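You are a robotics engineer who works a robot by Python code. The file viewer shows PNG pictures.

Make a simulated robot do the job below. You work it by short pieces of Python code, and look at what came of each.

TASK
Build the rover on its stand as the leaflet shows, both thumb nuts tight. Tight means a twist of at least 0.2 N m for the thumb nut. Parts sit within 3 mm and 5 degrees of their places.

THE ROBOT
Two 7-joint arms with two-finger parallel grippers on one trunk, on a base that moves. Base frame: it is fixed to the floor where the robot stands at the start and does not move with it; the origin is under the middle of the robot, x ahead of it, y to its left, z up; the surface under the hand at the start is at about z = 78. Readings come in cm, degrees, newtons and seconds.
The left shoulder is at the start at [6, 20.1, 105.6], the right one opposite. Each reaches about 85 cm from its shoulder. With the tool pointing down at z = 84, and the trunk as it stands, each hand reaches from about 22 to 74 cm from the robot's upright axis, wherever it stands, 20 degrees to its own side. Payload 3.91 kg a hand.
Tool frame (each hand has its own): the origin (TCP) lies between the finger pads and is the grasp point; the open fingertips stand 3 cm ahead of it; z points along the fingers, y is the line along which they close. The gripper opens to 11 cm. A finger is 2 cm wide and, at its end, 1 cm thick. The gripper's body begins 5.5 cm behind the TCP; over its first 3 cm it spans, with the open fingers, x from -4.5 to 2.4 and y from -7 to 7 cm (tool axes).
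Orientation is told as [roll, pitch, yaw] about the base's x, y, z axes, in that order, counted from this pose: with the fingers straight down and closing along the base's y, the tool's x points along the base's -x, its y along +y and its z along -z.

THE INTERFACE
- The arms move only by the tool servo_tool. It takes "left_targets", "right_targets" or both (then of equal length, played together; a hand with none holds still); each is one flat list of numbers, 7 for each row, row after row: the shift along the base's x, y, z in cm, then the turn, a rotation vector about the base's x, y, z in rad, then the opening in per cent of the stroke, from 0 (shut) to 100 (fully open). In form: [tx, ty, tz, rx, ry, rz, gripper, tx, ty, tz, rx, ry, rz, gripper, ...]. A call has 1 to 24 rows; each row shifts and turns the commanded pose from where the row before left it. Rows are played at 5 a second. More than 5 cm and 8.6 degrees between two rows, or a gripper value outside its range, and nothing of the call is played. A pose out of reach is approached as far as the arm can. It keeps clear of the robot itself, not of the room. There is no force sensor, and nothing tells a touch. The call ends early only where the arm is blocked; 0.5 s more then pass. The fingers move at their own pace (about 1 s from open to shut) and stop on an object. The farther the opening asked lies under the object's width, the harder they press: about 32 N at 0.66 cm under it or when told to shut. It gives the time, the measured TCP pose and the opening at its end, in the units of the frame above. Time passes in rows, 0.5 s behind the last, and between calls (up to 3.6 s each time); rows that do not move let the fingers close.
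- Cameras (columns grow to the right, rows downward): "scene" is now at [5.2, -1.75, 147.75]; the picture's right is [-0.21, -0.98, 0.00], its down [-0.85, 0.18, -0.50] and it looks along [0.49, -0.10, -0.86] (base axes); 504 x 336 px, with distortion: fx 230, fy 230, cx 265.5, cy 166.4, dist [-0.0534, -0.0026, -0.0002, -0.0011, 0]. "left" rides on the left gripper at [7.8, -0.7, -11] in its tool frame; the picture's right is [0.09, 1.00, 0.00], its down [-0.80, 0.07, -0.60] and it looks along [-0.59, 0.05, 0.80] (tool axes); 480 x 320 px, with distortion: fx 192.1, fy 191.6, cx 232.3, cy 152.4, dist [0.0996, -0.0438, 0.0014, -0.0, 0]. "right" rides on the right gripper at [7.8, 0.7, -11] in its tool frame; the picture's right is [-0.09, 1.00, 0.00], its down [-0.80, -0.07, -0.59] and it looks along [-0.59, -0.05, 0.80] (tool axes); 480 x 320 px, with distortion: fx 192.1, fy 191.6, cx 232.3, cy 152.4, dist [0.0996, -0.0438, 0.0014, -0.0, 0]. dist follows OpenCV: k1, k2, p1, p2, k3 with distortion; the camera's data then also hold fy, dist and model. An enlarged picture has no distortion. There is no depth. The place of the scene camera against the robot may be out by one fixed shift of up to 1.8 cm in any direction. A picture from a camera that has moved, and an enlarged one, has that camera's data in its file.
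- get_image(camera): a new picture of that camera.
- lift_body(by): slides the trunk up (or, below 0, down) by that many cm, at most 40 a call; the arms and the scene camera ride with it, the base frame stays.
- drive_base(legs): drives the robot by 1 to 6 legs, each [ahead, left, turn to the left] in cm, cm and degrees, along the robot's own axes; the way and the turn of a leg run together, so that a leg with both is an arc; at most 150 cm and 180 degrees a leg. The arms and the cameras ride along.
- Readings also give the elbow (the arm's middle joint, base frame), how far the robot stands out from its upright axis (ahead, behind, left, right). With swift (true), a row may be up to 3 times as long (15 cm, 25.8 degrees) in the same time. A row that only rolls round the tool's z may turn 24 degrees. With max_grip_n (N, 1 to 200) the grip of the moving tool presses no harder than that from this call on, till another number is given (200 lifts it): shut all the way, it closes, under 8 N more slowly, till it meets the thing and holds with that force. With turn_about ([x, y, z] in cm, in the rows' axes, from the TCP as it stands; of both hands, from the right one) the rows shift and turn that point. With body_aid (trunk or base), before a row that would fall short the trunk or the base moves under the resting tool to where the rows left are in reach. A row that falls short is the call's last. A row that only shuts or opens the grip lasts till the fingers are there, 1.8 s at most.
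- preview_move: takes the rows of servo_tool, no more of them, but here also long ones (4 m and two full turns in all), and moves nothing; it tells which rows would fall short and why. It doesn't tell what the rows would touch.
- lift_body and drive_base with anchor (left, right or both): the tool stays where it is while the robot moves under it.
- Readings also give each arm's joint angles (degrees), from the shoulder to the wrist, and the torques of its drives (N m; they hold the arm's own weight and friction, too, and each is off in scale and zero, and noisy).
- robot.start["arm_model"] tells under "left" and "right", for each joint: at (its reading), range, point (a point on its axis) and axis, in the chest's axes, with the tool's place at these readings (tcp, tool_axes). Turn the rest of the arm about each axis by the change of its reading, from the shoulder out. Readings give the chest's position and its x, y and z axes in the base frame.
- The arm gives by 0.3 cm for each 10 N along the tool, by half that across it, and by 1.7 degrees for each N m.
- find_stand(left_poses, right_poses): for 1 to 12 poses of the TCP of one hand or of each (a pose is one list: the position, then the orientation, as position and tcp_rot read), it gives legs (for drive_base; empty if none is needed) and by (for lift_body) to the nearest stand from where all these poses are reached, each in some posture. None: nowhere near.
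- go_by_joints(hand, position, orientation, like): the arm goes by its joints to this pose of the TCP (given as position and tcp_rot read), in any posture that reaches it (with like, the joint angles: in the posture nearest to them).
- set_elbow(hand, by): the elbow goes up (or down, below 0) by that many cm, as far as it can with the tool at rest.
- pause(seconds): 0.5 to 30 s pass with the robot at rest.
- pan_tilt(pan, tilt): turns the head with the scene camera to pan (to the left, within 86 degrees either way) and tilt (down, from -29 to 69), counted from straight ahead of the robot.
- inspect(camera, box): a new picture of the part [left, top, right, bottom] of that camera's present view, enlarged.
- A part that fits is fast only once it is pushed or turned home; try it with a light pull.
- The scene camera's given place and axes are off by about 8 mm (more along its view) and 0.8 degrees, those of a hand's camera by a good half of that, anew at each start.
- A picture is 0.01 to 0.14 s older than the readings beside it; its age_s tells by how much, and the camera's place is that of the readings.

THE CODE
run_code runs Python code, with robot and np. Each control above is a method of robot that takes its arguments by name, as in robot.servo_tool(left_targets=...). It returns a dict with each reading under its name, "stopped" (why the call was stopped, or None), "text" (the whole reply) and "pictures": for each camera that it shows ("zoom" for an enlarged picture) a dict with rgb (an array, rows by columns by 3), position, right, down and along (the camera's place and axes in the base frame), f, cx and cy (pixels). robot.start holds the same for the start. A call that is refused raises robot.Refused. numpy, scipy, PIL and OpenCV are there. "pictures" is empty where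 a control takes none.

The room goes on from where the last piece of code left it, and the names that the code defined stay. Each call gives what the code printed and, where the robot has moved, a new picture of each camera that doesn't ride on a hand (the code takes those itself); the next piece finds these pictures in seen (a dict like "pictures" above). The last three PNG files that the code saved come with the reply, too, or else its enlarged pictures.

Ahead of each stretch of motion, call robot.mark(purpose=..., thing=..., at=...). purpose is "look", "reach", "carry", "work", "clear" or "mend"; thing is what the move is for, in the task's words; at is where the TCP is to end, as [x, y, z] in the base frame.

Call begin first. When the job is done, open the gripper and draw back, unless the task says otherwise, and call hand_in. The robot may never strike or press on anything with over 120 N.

Request:
begin()

```text
The code runs in /workdir/runs/start0.
t: 0.0
left_position: [49.71, 9.65, 103.12]
left_tcp_rot: [0.0, 0.1, 0.0]
left_finger_gap: 11.0
left_joint angles: [-21.8, 33.8, -2.5, 84.2, -18.6, 70.0, 27.4]
left_joint torques: [-5.05, -12.85, 1.85, -6.03, 0.03, -0.04, 0.11]
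left_elbow: [23.41, 23.25, 134.42]
right_position: [38.55, -22.38, 108.81]
right_tcp_rot: [0.0, 0.0, 0.0]
right_finger_gap: 10.99
right_joint angles: [-8.6, 5.9, 2.2, 103.8, -20.6, 75.2, 16.9]
right_joint torques: [-3.34, -4.77, 2.9, -5.75, 0.03, 0.04, -0.03]
right_elbow: [9.49, -31.13, 137.51]
trunk travel left (down, up): [-50.0, 9.0]
robot x, y, heading: [-0.02, -0.15, -0.0]
stands out: [54.7, 28.7, 29.9, 38.1]
chest position: [0.21, 0.05, 105.57]
chest axes: [[1.0, 0.0, -0.0017], [0.0, 1.0, 0.0004], [0.0017, -0.0004, 1.0]]
head pan, tilt: [-12.0, 59.8]
at 0 s; pictures: scene
```

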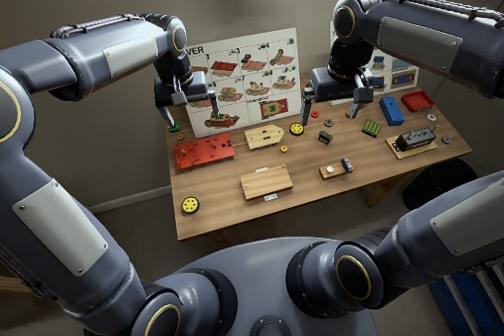

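```python
from PIL import Image
print(robot.start.keys())
s=robot.start['pictures']['scene']
print({k:v for k,v in s.items() if k!='rgb'})
r=robot.inspect(camera='scene',box=[175,25,305,140])
print(r['text'])
r=robot.inspect(camera='scene',box=[160,110,310,225])
r=robot.inspect(camera='scene',box=[300,80,470,195])
print(robot.start['arm_model'])
```

```text
dict_keys(['stopped', 'text', 't', 'left_position', 'left_tcp_rot', 'left_finger_gap', 'left_joint angles', 'left_joint torques', 'left_elbow', 'right_position', 'right_tcp_rot', 'right_finger_gap', 'right_joint angles', 'right_joint torques', 'right_elbow', 'trunk travel left (down, up)', 'robot x, y, heading', 'stands out', 'chest position', 'chest axes', 'head pan, tilt', 'pictures', 'arm_model'])
{'position': array([  5.2 ,  -1.75, 147.75]), 'right': array([-0.2086, -0.978 ,  0.    ]), 'down': array([-0.8459,  0.1804, -0.5019]), 'along': array([ 0.4909, -0.1047, -0.8649]), 'f': 230.0, 'cx': 265.5, 'cy': 166.4, 'fy': 230.0, 'dist': array([-0.0534, -0.0026, -0.0002, -0.0011,  0.    ]), 'model': 'radial', 'age_s': 0.093}
2.78 times; it has an f, cx and cy of its own
{'left': {'at': [-21.85, 33.84, -2.45, 84.2, -18.65, 69.95, 27.39], 'range': [[-129.0, 129.0], [-84.0, 118.0], [-147.0, 147.0], [2.0, 152.0], [-164.0, 164.0], [-115.0, 115.0], [-172.0, 172.0]], 'point': [[5.85, 14.65, -15.09], [5.82, 20.18, 0.03], [11.05, 21.1, 8.67], [23.24, 23.24, 28.83], [31.58, 18.92, 25.43], [49.29, 9.75, 18.2], [49.31, 9.74, 11.2]], 'axis': [[-0.0016, 0.3432, 0.9393], [0.3727, 0.8718, -0.318], [-0.5155, -0.0904, -0.8521], [0.3393, 0.8916, -0.2999], [-0.835, 0.4323, 0.3406], [0.46, 0.8879, 0.0008], [-0.0025, 0.0004, 1.0]], 'slides': [False, False, False, False, False, False, False], 'tcp': [49.34, 9.74, -2.3], 'tool_axes': [[-1.0, 0.0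, -0.0025], [0.0, 1.0, -0.0004], [0.0025, -0.0004, -1.0]]}, 'right': {'at': [-8.58, 5.9, 2.16, 103.76, -20.62, 75.16, 16.9], 'range': [[-129.0, 129.0], [-84.0, 118.0], [-147.0, 147.0], [2.0, 152.0], [-164.0, 164.0], [-115.0, 115.0], [-172.0, 172.0]], 'point': [[5.85, -14.59, -15.08], [5.82, -20.1, 0.04], [6.83, -23.41, 9.57], [9.2, -31.13, 31.81], [18.44, -28.33, 29.27], [38.08, -22.37, 23.89], [38.09, -22.37, 16.89]], 'axis': [[0.0016, 0.3426, -0.9395], [-0.1497, 0.929, 0.3385], [0.1001, -0.3263, 0.94], [-0.1866, 0.9218, 0.3399], [0.9255, 0.281, -0.254], [-0.2907, 0.9568, -0.0008], [0.0024, -0.0001, -1.0]], 'slides': [False, False, False, False, False, False, False], 'tcp': [38.13, -22.37, 3.39], 'tool_axes': [[-1.0, 0.0, -0.0024], [0.0, 1.0, -0.0001], [0.0024, -0.0001, -1.0]]}}
at 0 s; pictures: 002_zoom.png, 003_zoom.png, 004_zoom.png
```

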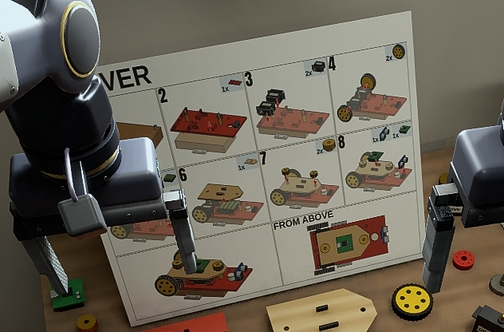

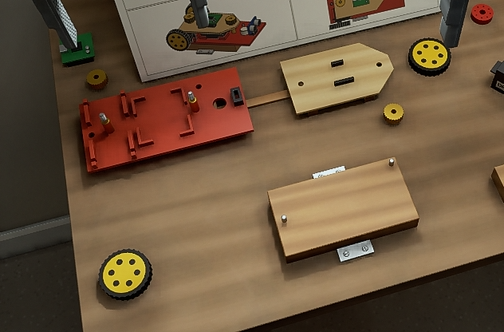

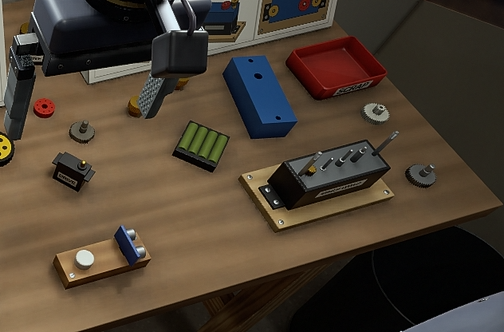

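```python
import os
def save(p,name,scale=1):
    im=Image.fromarray(p['rgb'])
    if scale!=1: im=im.resize((int(im.width*scale),int(im.height*scale)),Image.LANCZOS)
    im.save(name)
L=robot.get_image(camera='left')['pictures']['left']
R=robot.get_image(camera='right')['pictures']['right']
save(L,'l.png',2);save(R,'r.png',2)
print({k:v for k,v in L.items() if k!='rgb'})
print({k:v for k,v in R.items() if k!='rgb'})
```

```text
{'position': array([ 41.91,   8.86, 114.11]), 'right': array([-0.0893,  0.996 ,  0.0016]), 'down': array([0.8014, 0.0709, 0.5938]), 'along': array([ 0.5913,  0.0543, -0.8046]), 'f': 192.1, 'cx': 232.3, 'cy': 152.4, 'fy': 191.6, 'dist': array([ 0.0996, -0.0438,  0.0014, -0.    ,  0.    ]), 'model': 'radial', 'age_s': 0.089}
{'position': array([ 30.73, -21.83, 119.64]), 'right': array([ 0.0876,  0.9961, -0.    ]), 'down': array([ 0.8013, -0.0705,  0.5941]), 'along': array([ 0.5919, -0.0521, -0.8043]), 'f': 192.1, 'cx': 232.3, 'cy': 152.4, 'fy': 191.6, 'dist': array([ 0.0996, -0.0438,  0.0014, -0.    ,  0.    ]), 'model': 'radial', 'age_s': 0.104}
at 0 s; pictures: l.png, r.png
```

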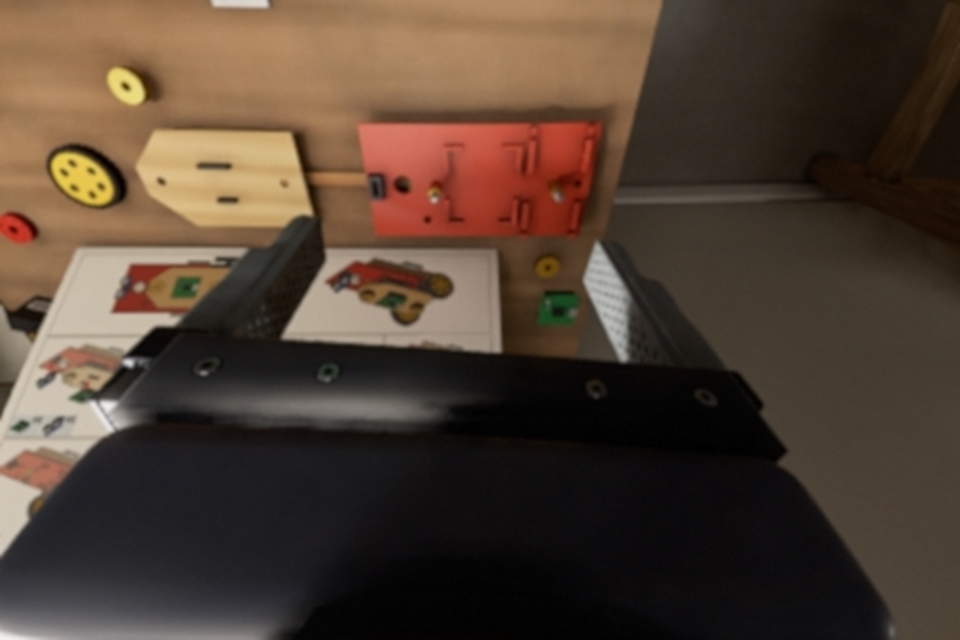

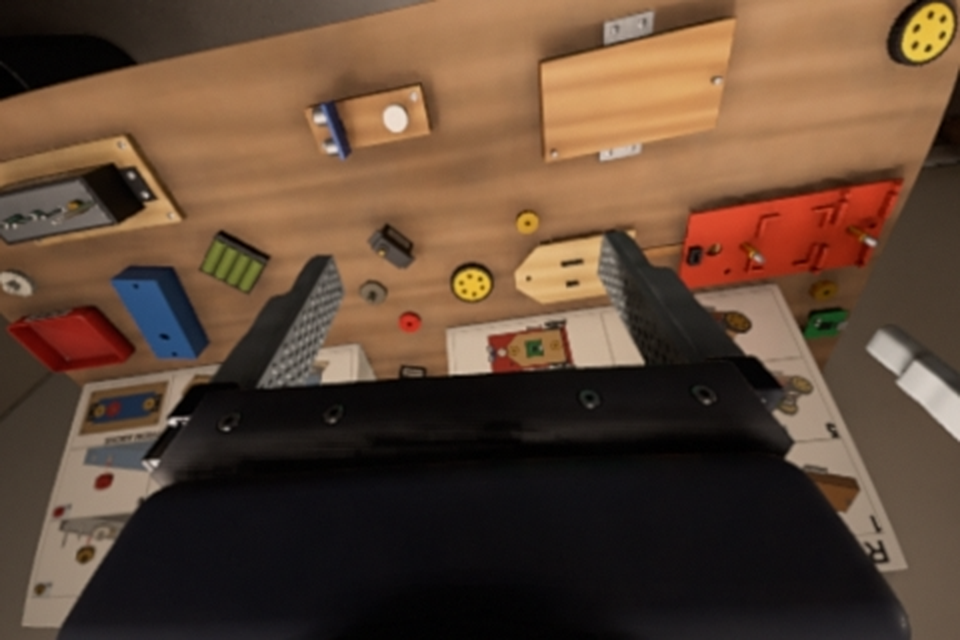

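```python
def zoom(cam,box,name=None,scale=2):
    r=robot.inspect(camera=cam,box=[int(round(b)) for b in box])
    p=r['pictures']['zoom']
    if name: save(p,name,scale)
    return p
z=zoom('scene',[205,45,265,90],'a.png')
z=zoom('scene',[240,35,300,80],'b.png')
z=zoom('scene',[240,65,305,110],'c.png')
print(z['rgb'].shape,{k:v for k,v in z.items() if k!='rgb'})
```

```text
(332, 504, 3) {'position': array([  5.2 ,  -1.75, 147.75]), 'right': array([-0.2086, -0.978 ,  0.    ]), 'down': array([-0.8459,  0.1804, -0.5019]), 'along': array([ 0.4909, -0.1047, -0.8649]), 'f': 1654.3, 'cx': 200.4, 'cy': 738.4, 'age_s': 0.093}
at 0 s; pictures: a.png, b.png, c.png
```

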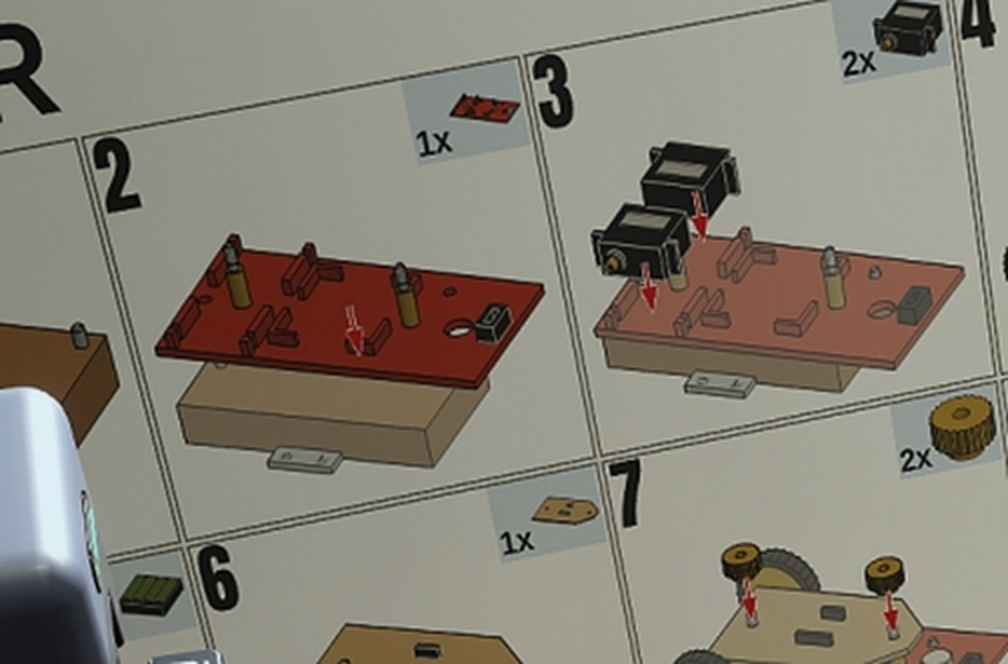

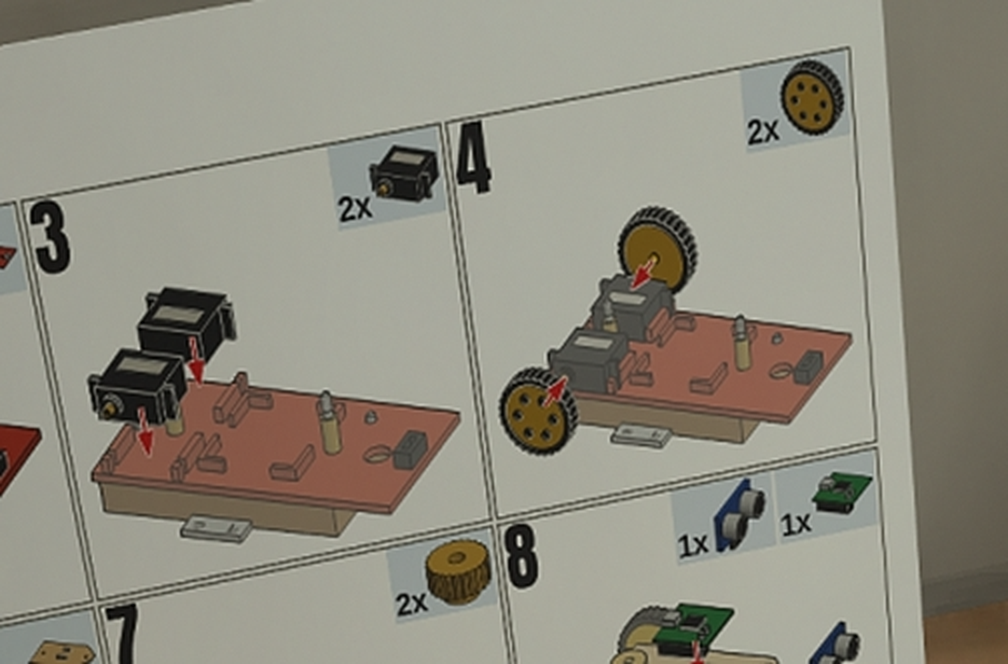

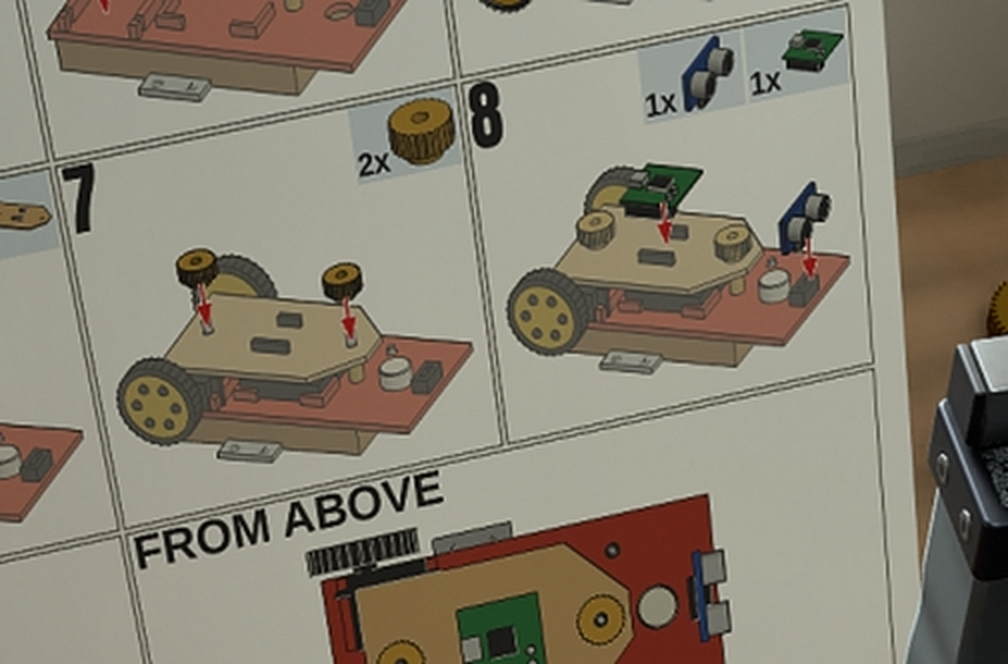

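```python
z=zoom('scene',[192,70,252,110],'a.png')
z=zoom('scene',[240,92,300,132],'b.png')
z=zoom('scene',[190,98,250,138],'c.png')
```

```text
at 0 s; pictures: a.png, b.png, c.png
```

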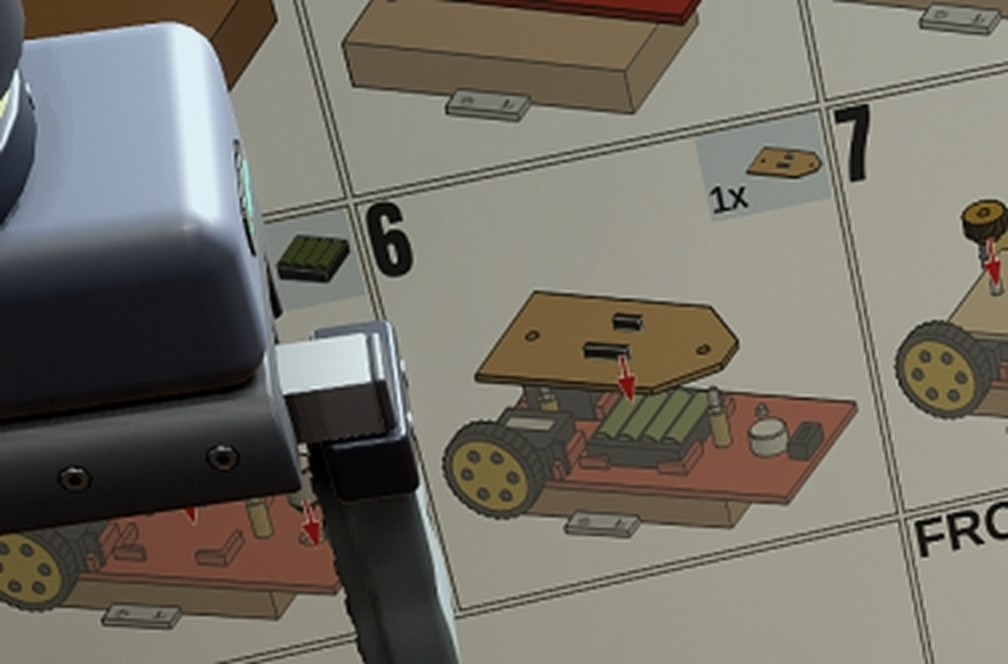

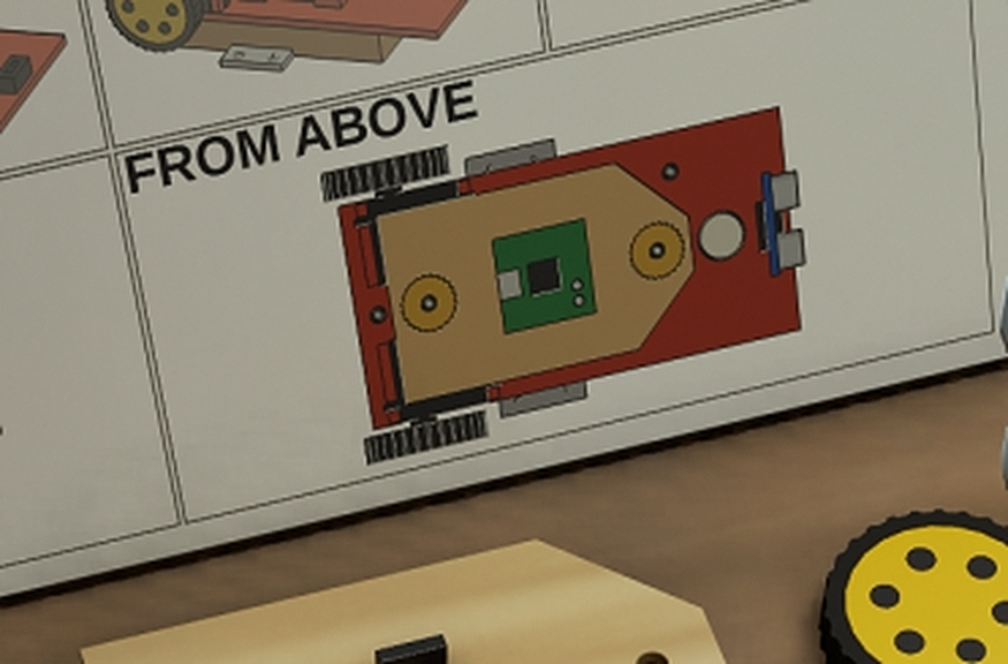

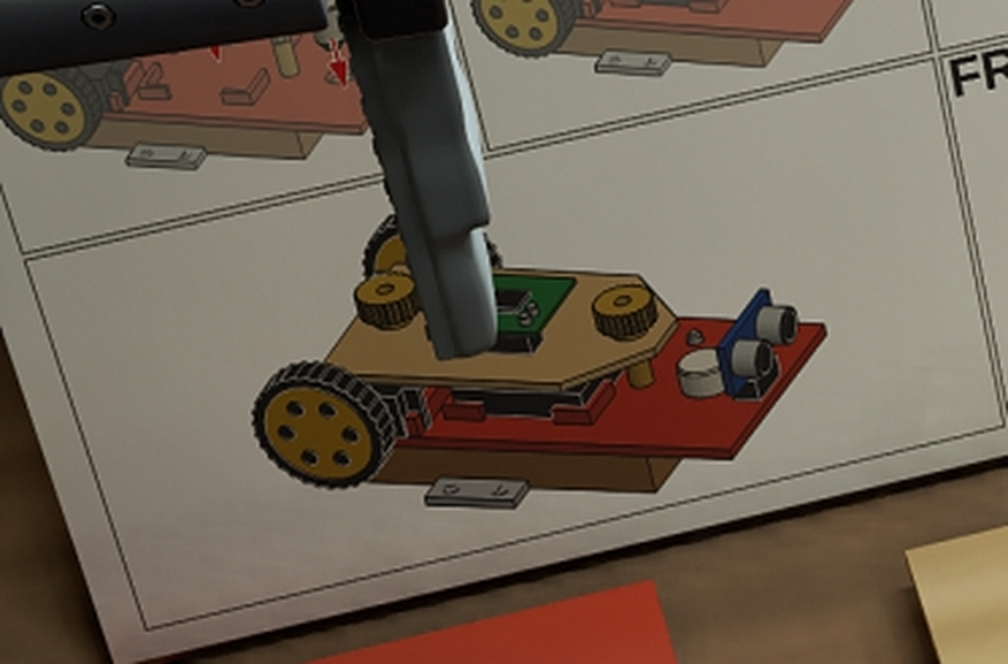

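```python
z=zoom('scene',[165,122,245,176],'a.png')
z=zoom('scene',[230,155,305,205],'b.png')
z=zoom('scene',[240,112,312,160],'c.png')
```

```text
at 0 s; pictures: a.png, b.png, c.png
```

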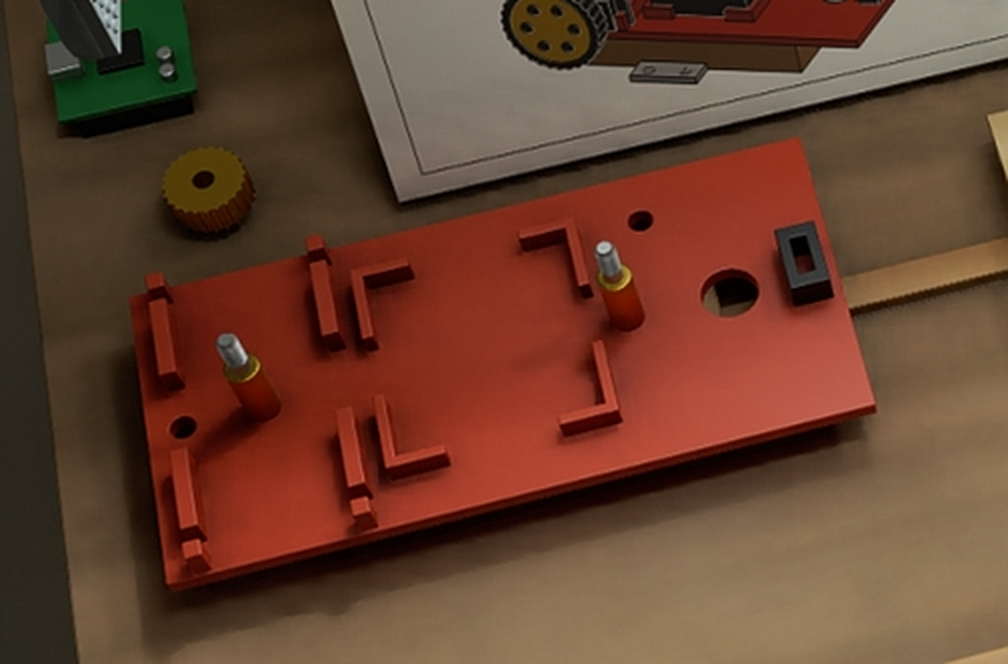

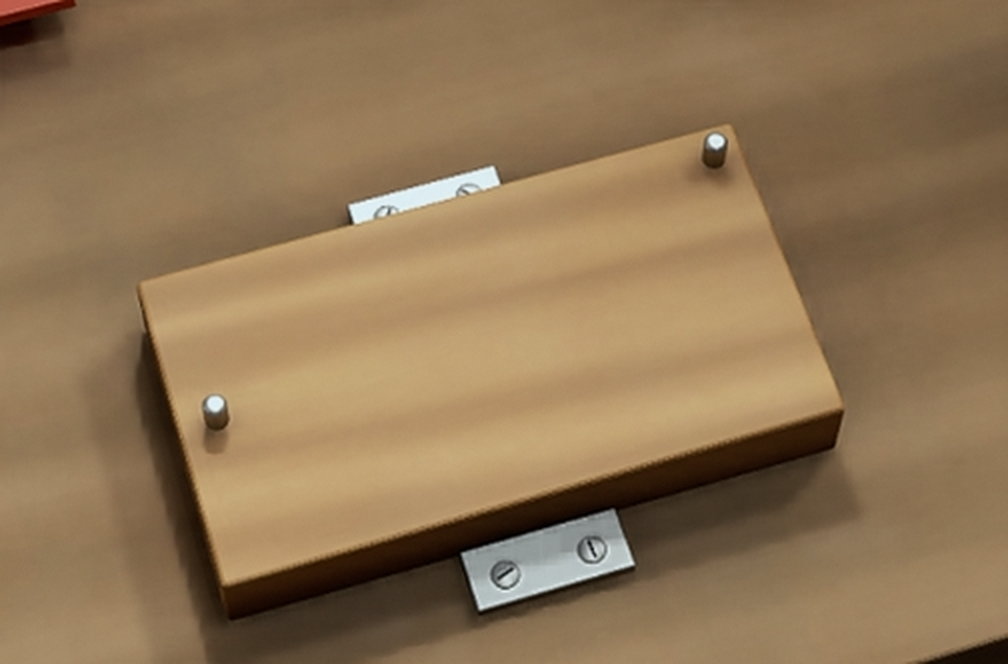

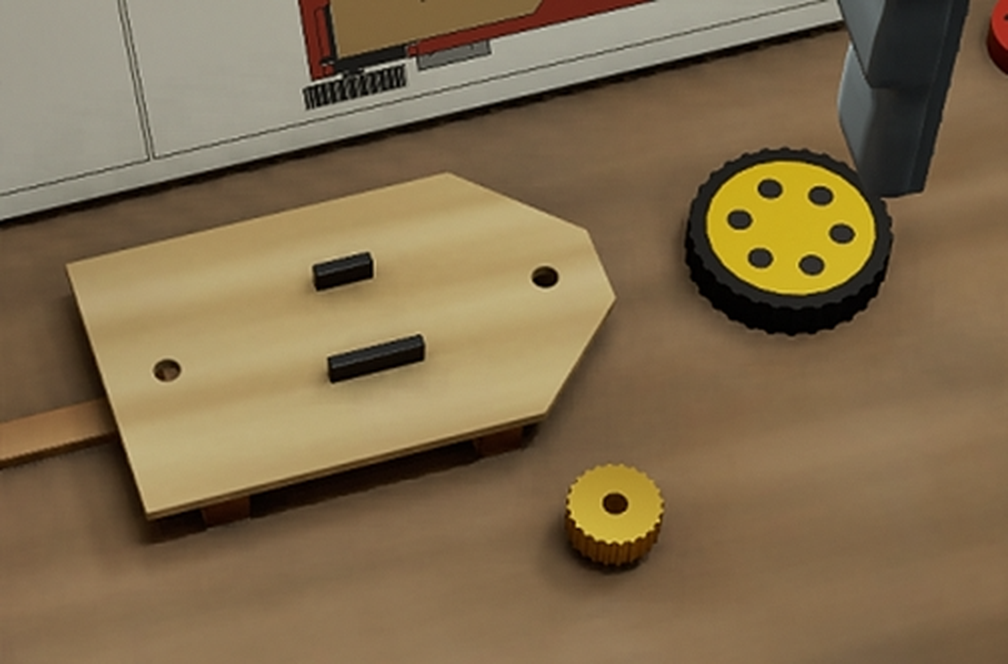

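```python
z=zoom('scene',[305,145,365,185],'a.png')
z=zoom('scene',[300,100,390,160],'b.png')
z=zoom('scene',[280,50,370,110],'c.png')
```

```text
at 0 s; pictures: a.png, b.png, c.png
```

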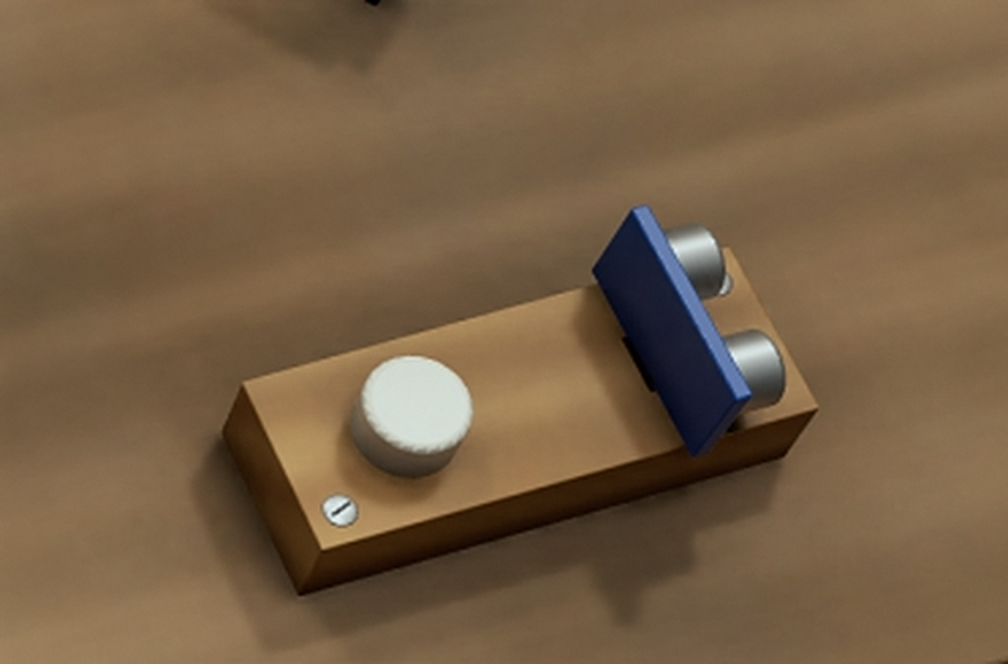

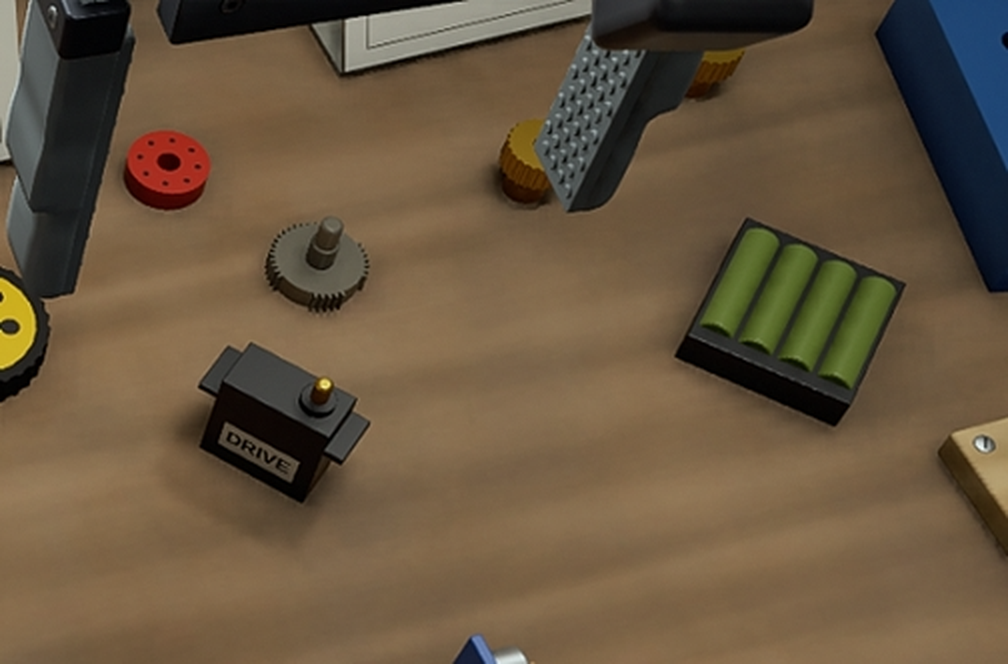

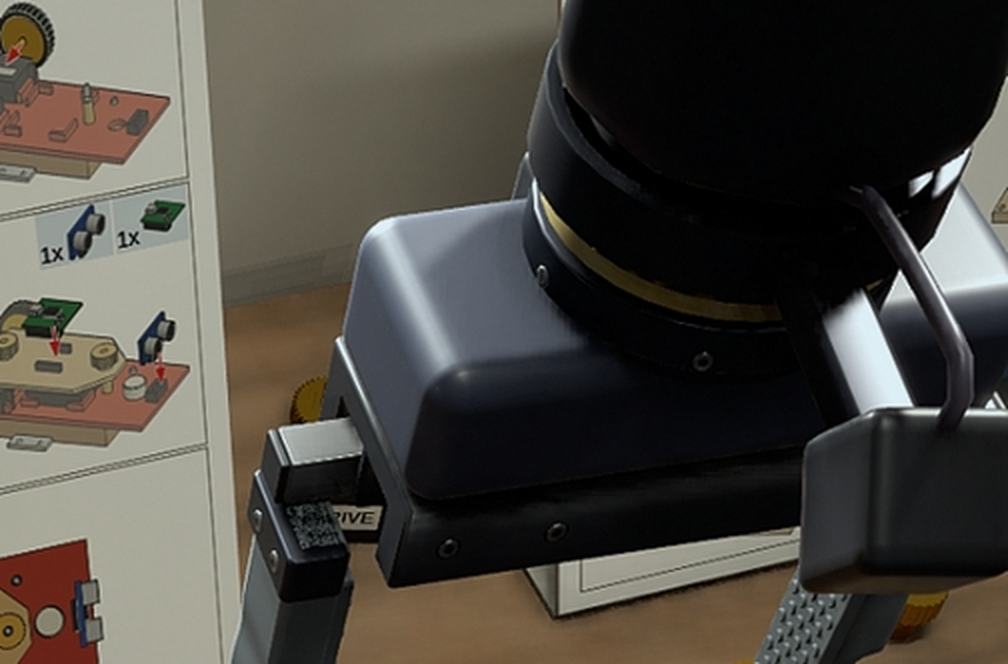

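```python
import cv2
from scipy.spatial.transform import Rotation as Rot
from scipy.optimize import least_squares
np.set_printoptions(precision=3,suppress=True,linewidth=160)
def camR(p):
    M=np.stack([p['right'],p['down'],p['along']],1).astype(float)
    U,_,Vt=np.linalg.svd(M); return U@Vt
def Kof(p): return np.array([[p['f'],0,p['cx']],[0,p.get('fy',p['f']),p['cy']],[0,0,1.]])
def dof(p): return np.array(p['dist'],float) if 'dist' in p and p['dist'] is not None else np.zeros(5)
def ray(p,u,v):
    n=cv2.undistortPointsIter(np.array([[[u,v]]],float),Kof(p),dof(p),None,None,(3,50,1e-9))[0,0]
    d=camR(p)@np.array([n[0],n[1],1]); return np.array(p['position'],float),d/np.linalg.norm(d)
def proj(p,X):
    X=np.atleast_2d(np.array(X,float)); c=(X-p['position'])@camR(p)
    x=c[:,0]/c[:,2];y=c[:,1]/c[:,2];k=dof(p);r2=x*x+y*y
    g=1+k[0]*r2+k[1]*r2**2+k[4]*r2**3
    xd=x*g+2*k[2]*x*y+k[3]*(r2+2*x*x); yd=y*g+k[2]*(r2+2*y*y)+2*k[3]*x*y
    return np.stack([p['f']*xd+p['cx'],p.get('fy',p['f'])*yd+p['cy']],1)
def onz(p,u,v,z):
    o,d=ray(p,u,v); return o+d*(z-o[2])/d[2]
def tri(obs):
    A=np.zeros((3,3));b=np.zeros(3);rs=[]
    for p,u,v in obs:
        o,d=ray(p,u,v);M=np.eye(3)-np.outer(d,d);A+=M;b+=M@o;rs.append((o,M))
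    X=np.linalg.solve(A,b); return X,[round(float(np.linalg.norm(M@(X-o))),3) for o,M in rs]
def ortho(p,z,x0,x1,y0,y1,ppc=20,grid=5):
    xs=np.arange(x1,x0,-1/ppc); ys=np.arange(y1,y0,-1/ppc)
    X,Y=np.meshgrid(xs,ys,indexing='ij')
    uv=proj(p,np.stack([X.ravel(),Y.ravel(),np.full(X.size,z)],1)).reshape(X.shape+(2,)).astype(np.float32)
    im=cv2.remap(p['rgb'],uv[...,0],uv[...,1],cv2.INTER_CUBIC)
    im=np.ascontiguousarray(im)
    if grid:
        for x in np.arange(np.ceil(x0/grid)*grid,x1,grid):
            r=int(round((x1-x)*ppc)); cv2.line(im,(0,r),(12,r),(0,255,255),1); cv2.putText(im,'%g'%x,(14,r+4),0,0.4,(0,255,255),1)
            for y in np.arange(np.ceil(y0/grid)*grid,y1,grid):
                cv2.circle(im,(int(round((y1-y)*ppc)),r),1,(0,255,255),-1)
        for y in np.arange(np.ceil(y0/grid)*grid,y1,grid):
            c=int(round((y1-y)*ppc)); cv2.putText(im,'%g'%y,(c-8,12),0,0.4,(0,255,255),1)
    return im
S0=zoom('scene',[150,60,480,280])
Image.fromarray(ortho(S0,78,15,75,-65,25,12)).save('a.png')
R0=zoom('right',[0,0,480,320]); L0=zoom('left',[0,0,480,320])
Image.fromarray(ortho(R,78,15,75,-65,25,12)).save('b.png')
Image.fromarray(ortho(L,78,15,75,-65,25,12)).save('c.png')
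```

```text
at 0 s; pictures: a.png, b.png, c.png
```

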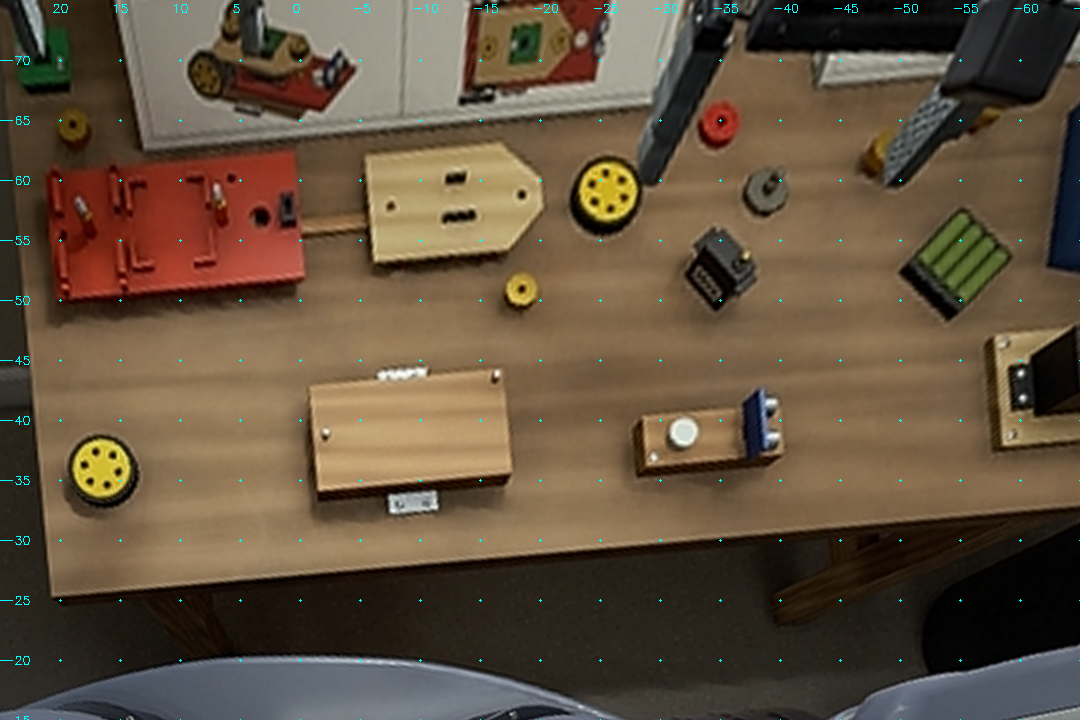

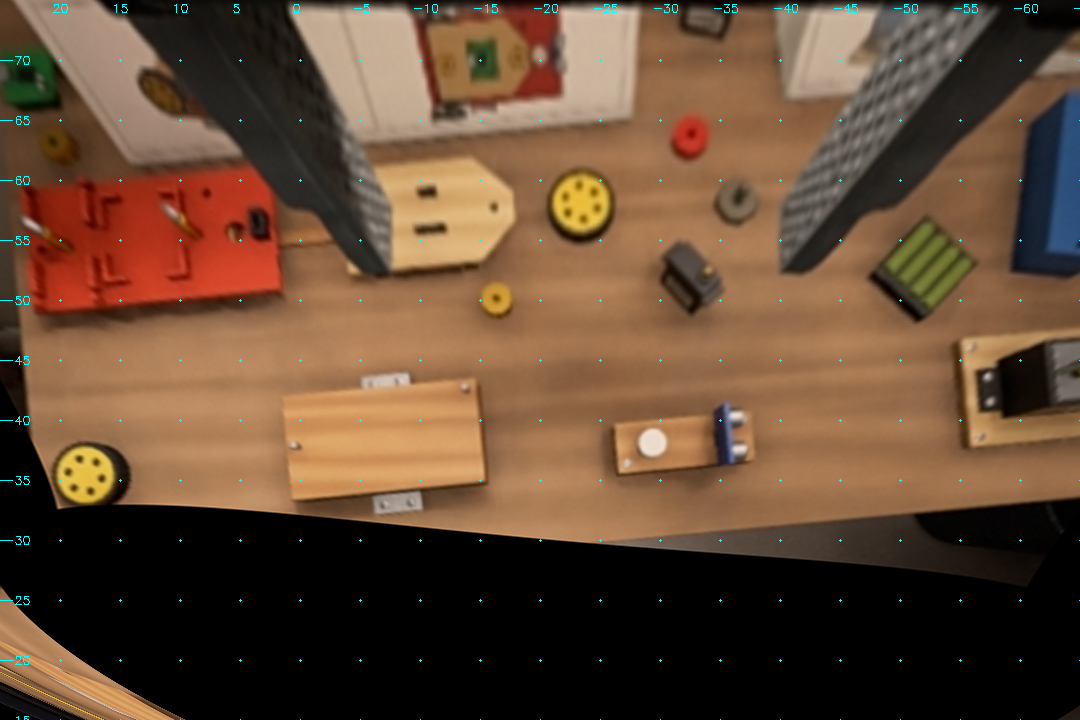

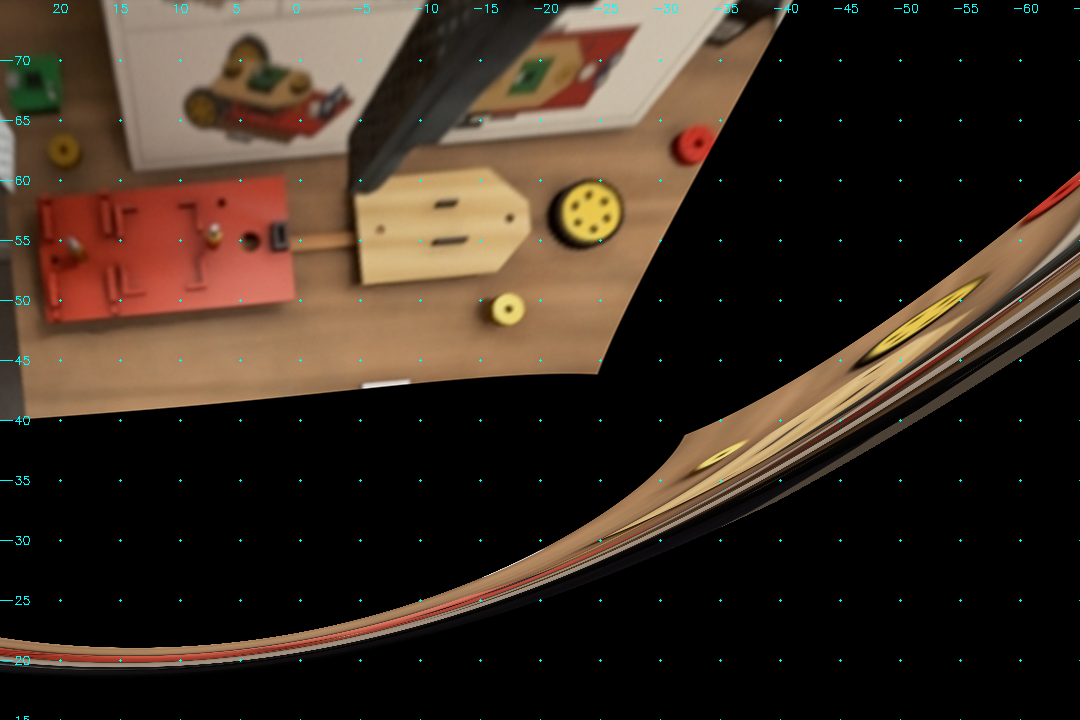

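```python
zL1=zoom('left',[170,45,310,138],'a.png')
zR1=zoom('right',[255,0,385,87],'b.png')
zR2=zoom('right',[330,75,460,162],'c.png')
print(zL1['rgb'].shape,zL1['f'],zR1['f'])
```

```text
(320, 480, 3) 667.4 731.5
at 0 s; pictures: a.png, b.png, c.png
```

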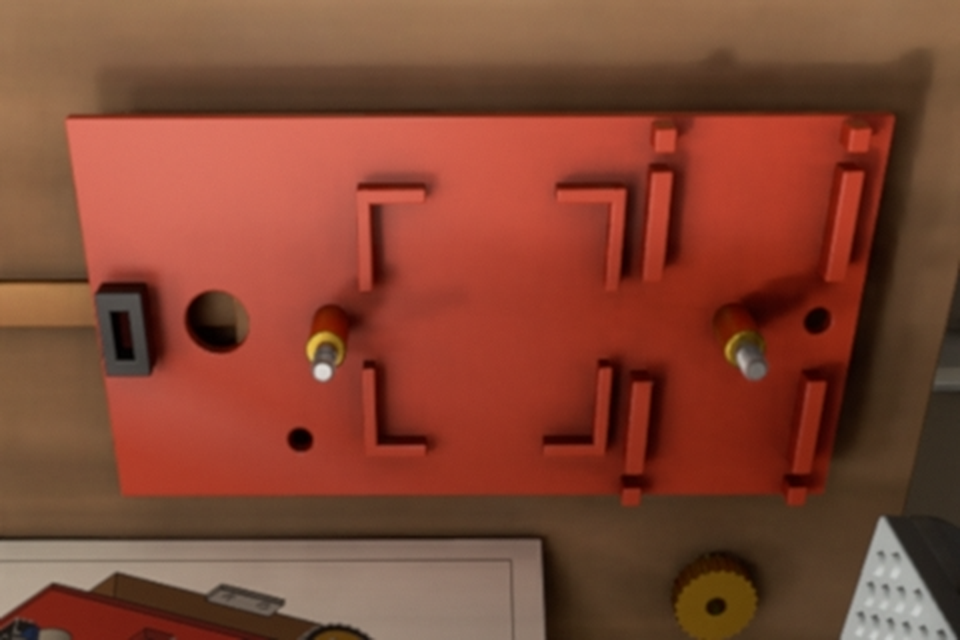

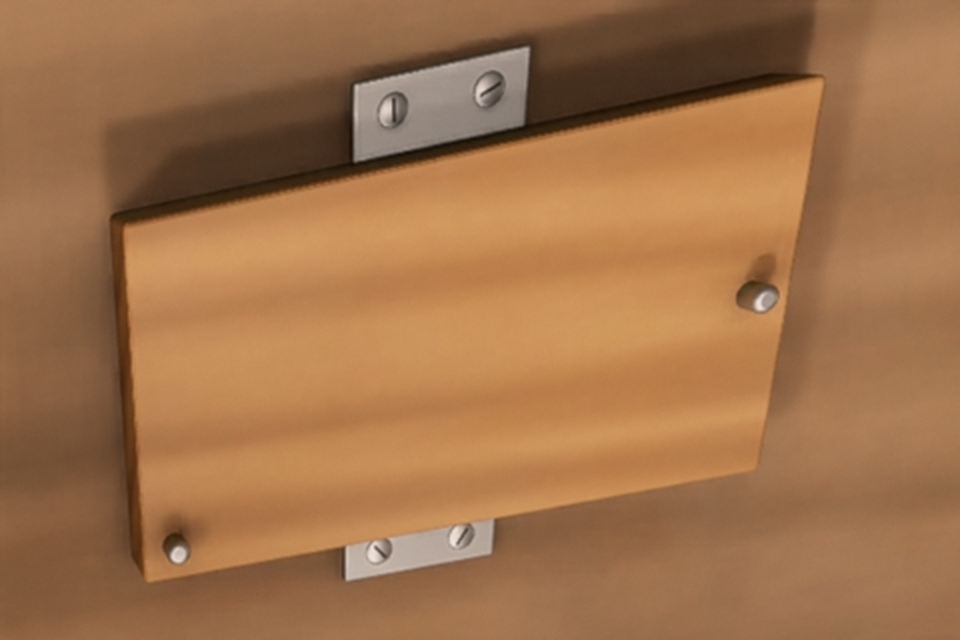

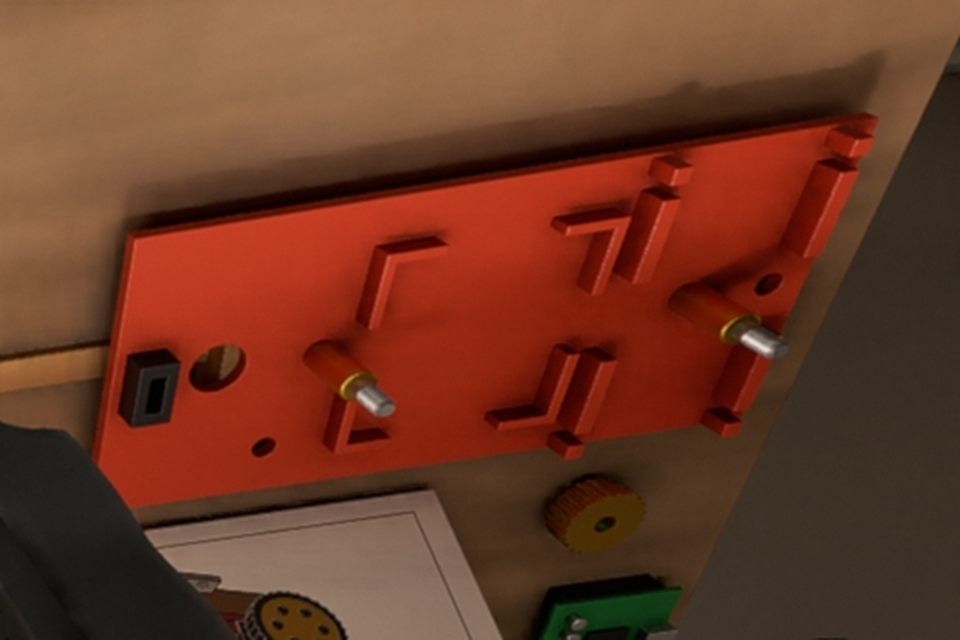

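```python
PICS={}; STATE=dict(robot.start); VIEW=[0]
def zm(cam,box,name,scale=2,show=True):
    W,H=(504,336) if cam=='scene' else (480,320)
    r=robot.inspect(camera=cam,box=[int(round(b)) for b in box])
    p=dict(r['pictures']['zoom']); p['cam']=cam; p['view']=VIEW[0]; p['state']={k:v for k,v in STATE.items() if k not in('pictures','arm_model','text')}
    PICS[name]=p
    if show: save(p,name+'.png',scale)
    return p
for n,p,c in [('L1',zL1,'left'),('R1',zR1,'right'),('R2',zR2,'right')]:
    p=dict(p);p['cam']=c;p['view']=0;p['state']={k:v for k,v in STATE.items() if k not in('pictures','arm_model','text')};PICS[n]=p
zm('scene',[165,122,245,176],'S1',show=False);zm('scene',[230,155,305,205],'S2',show=False);zm('scene',[240,112,312,160],'S3',show=False)
zm('scene',[305,145,365,185],'S4',show=False);zm('scene',[300,100,390,160],'S5',show=False)
zm('left',[80,90,200,170],'Lf1');zm('left',[270,105,390,185],'Lf2');zm('left',[10,15,175,125],'L2')
```

```text
at 0 s; pictures: Lf1.png, Lf2.png, L2.png
```

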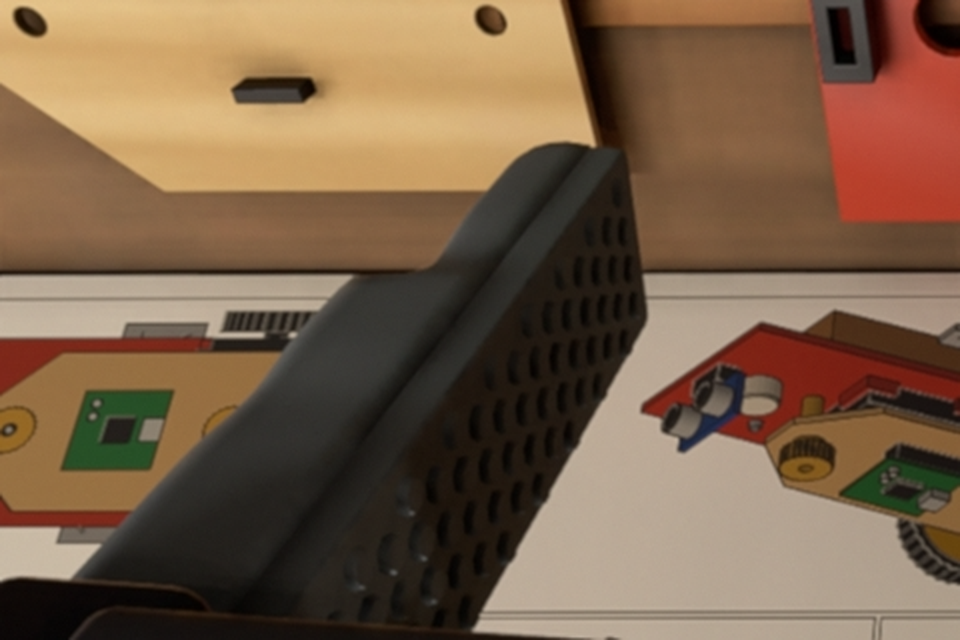

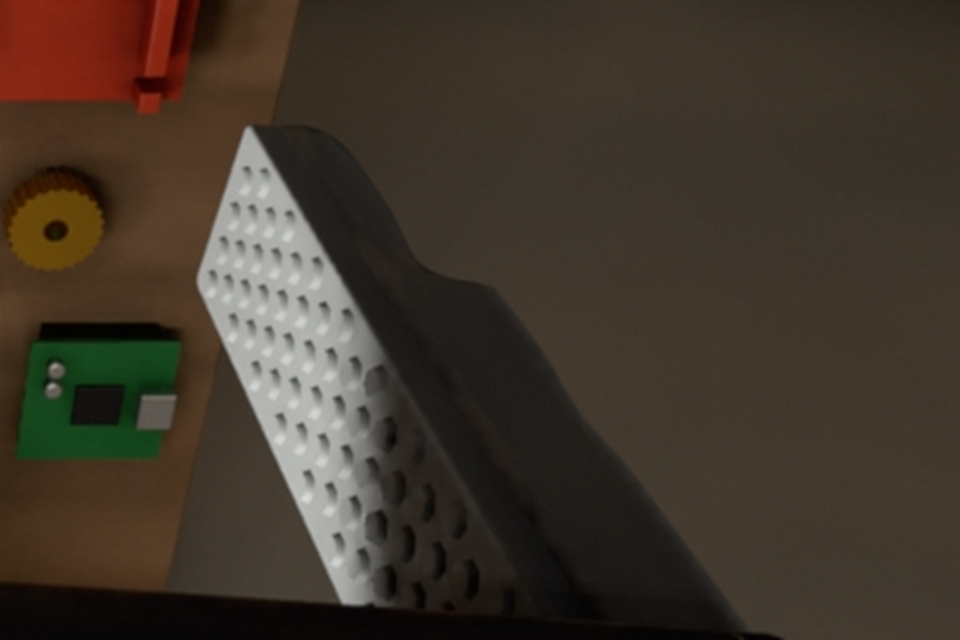

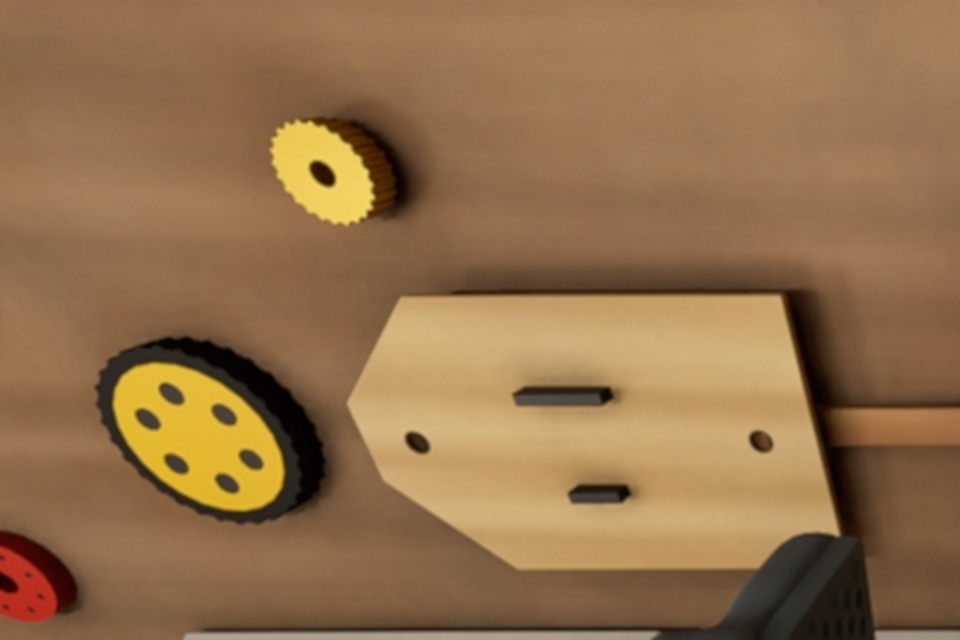

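```python
zm('right',[90,100,230,193],'R3');zm('right',[215,95,350,185],'R4');zm('right',[140,25,230,85],'R5')
```

```text
at 0 s; pictures: R3.png, R4.png, R5.png
```

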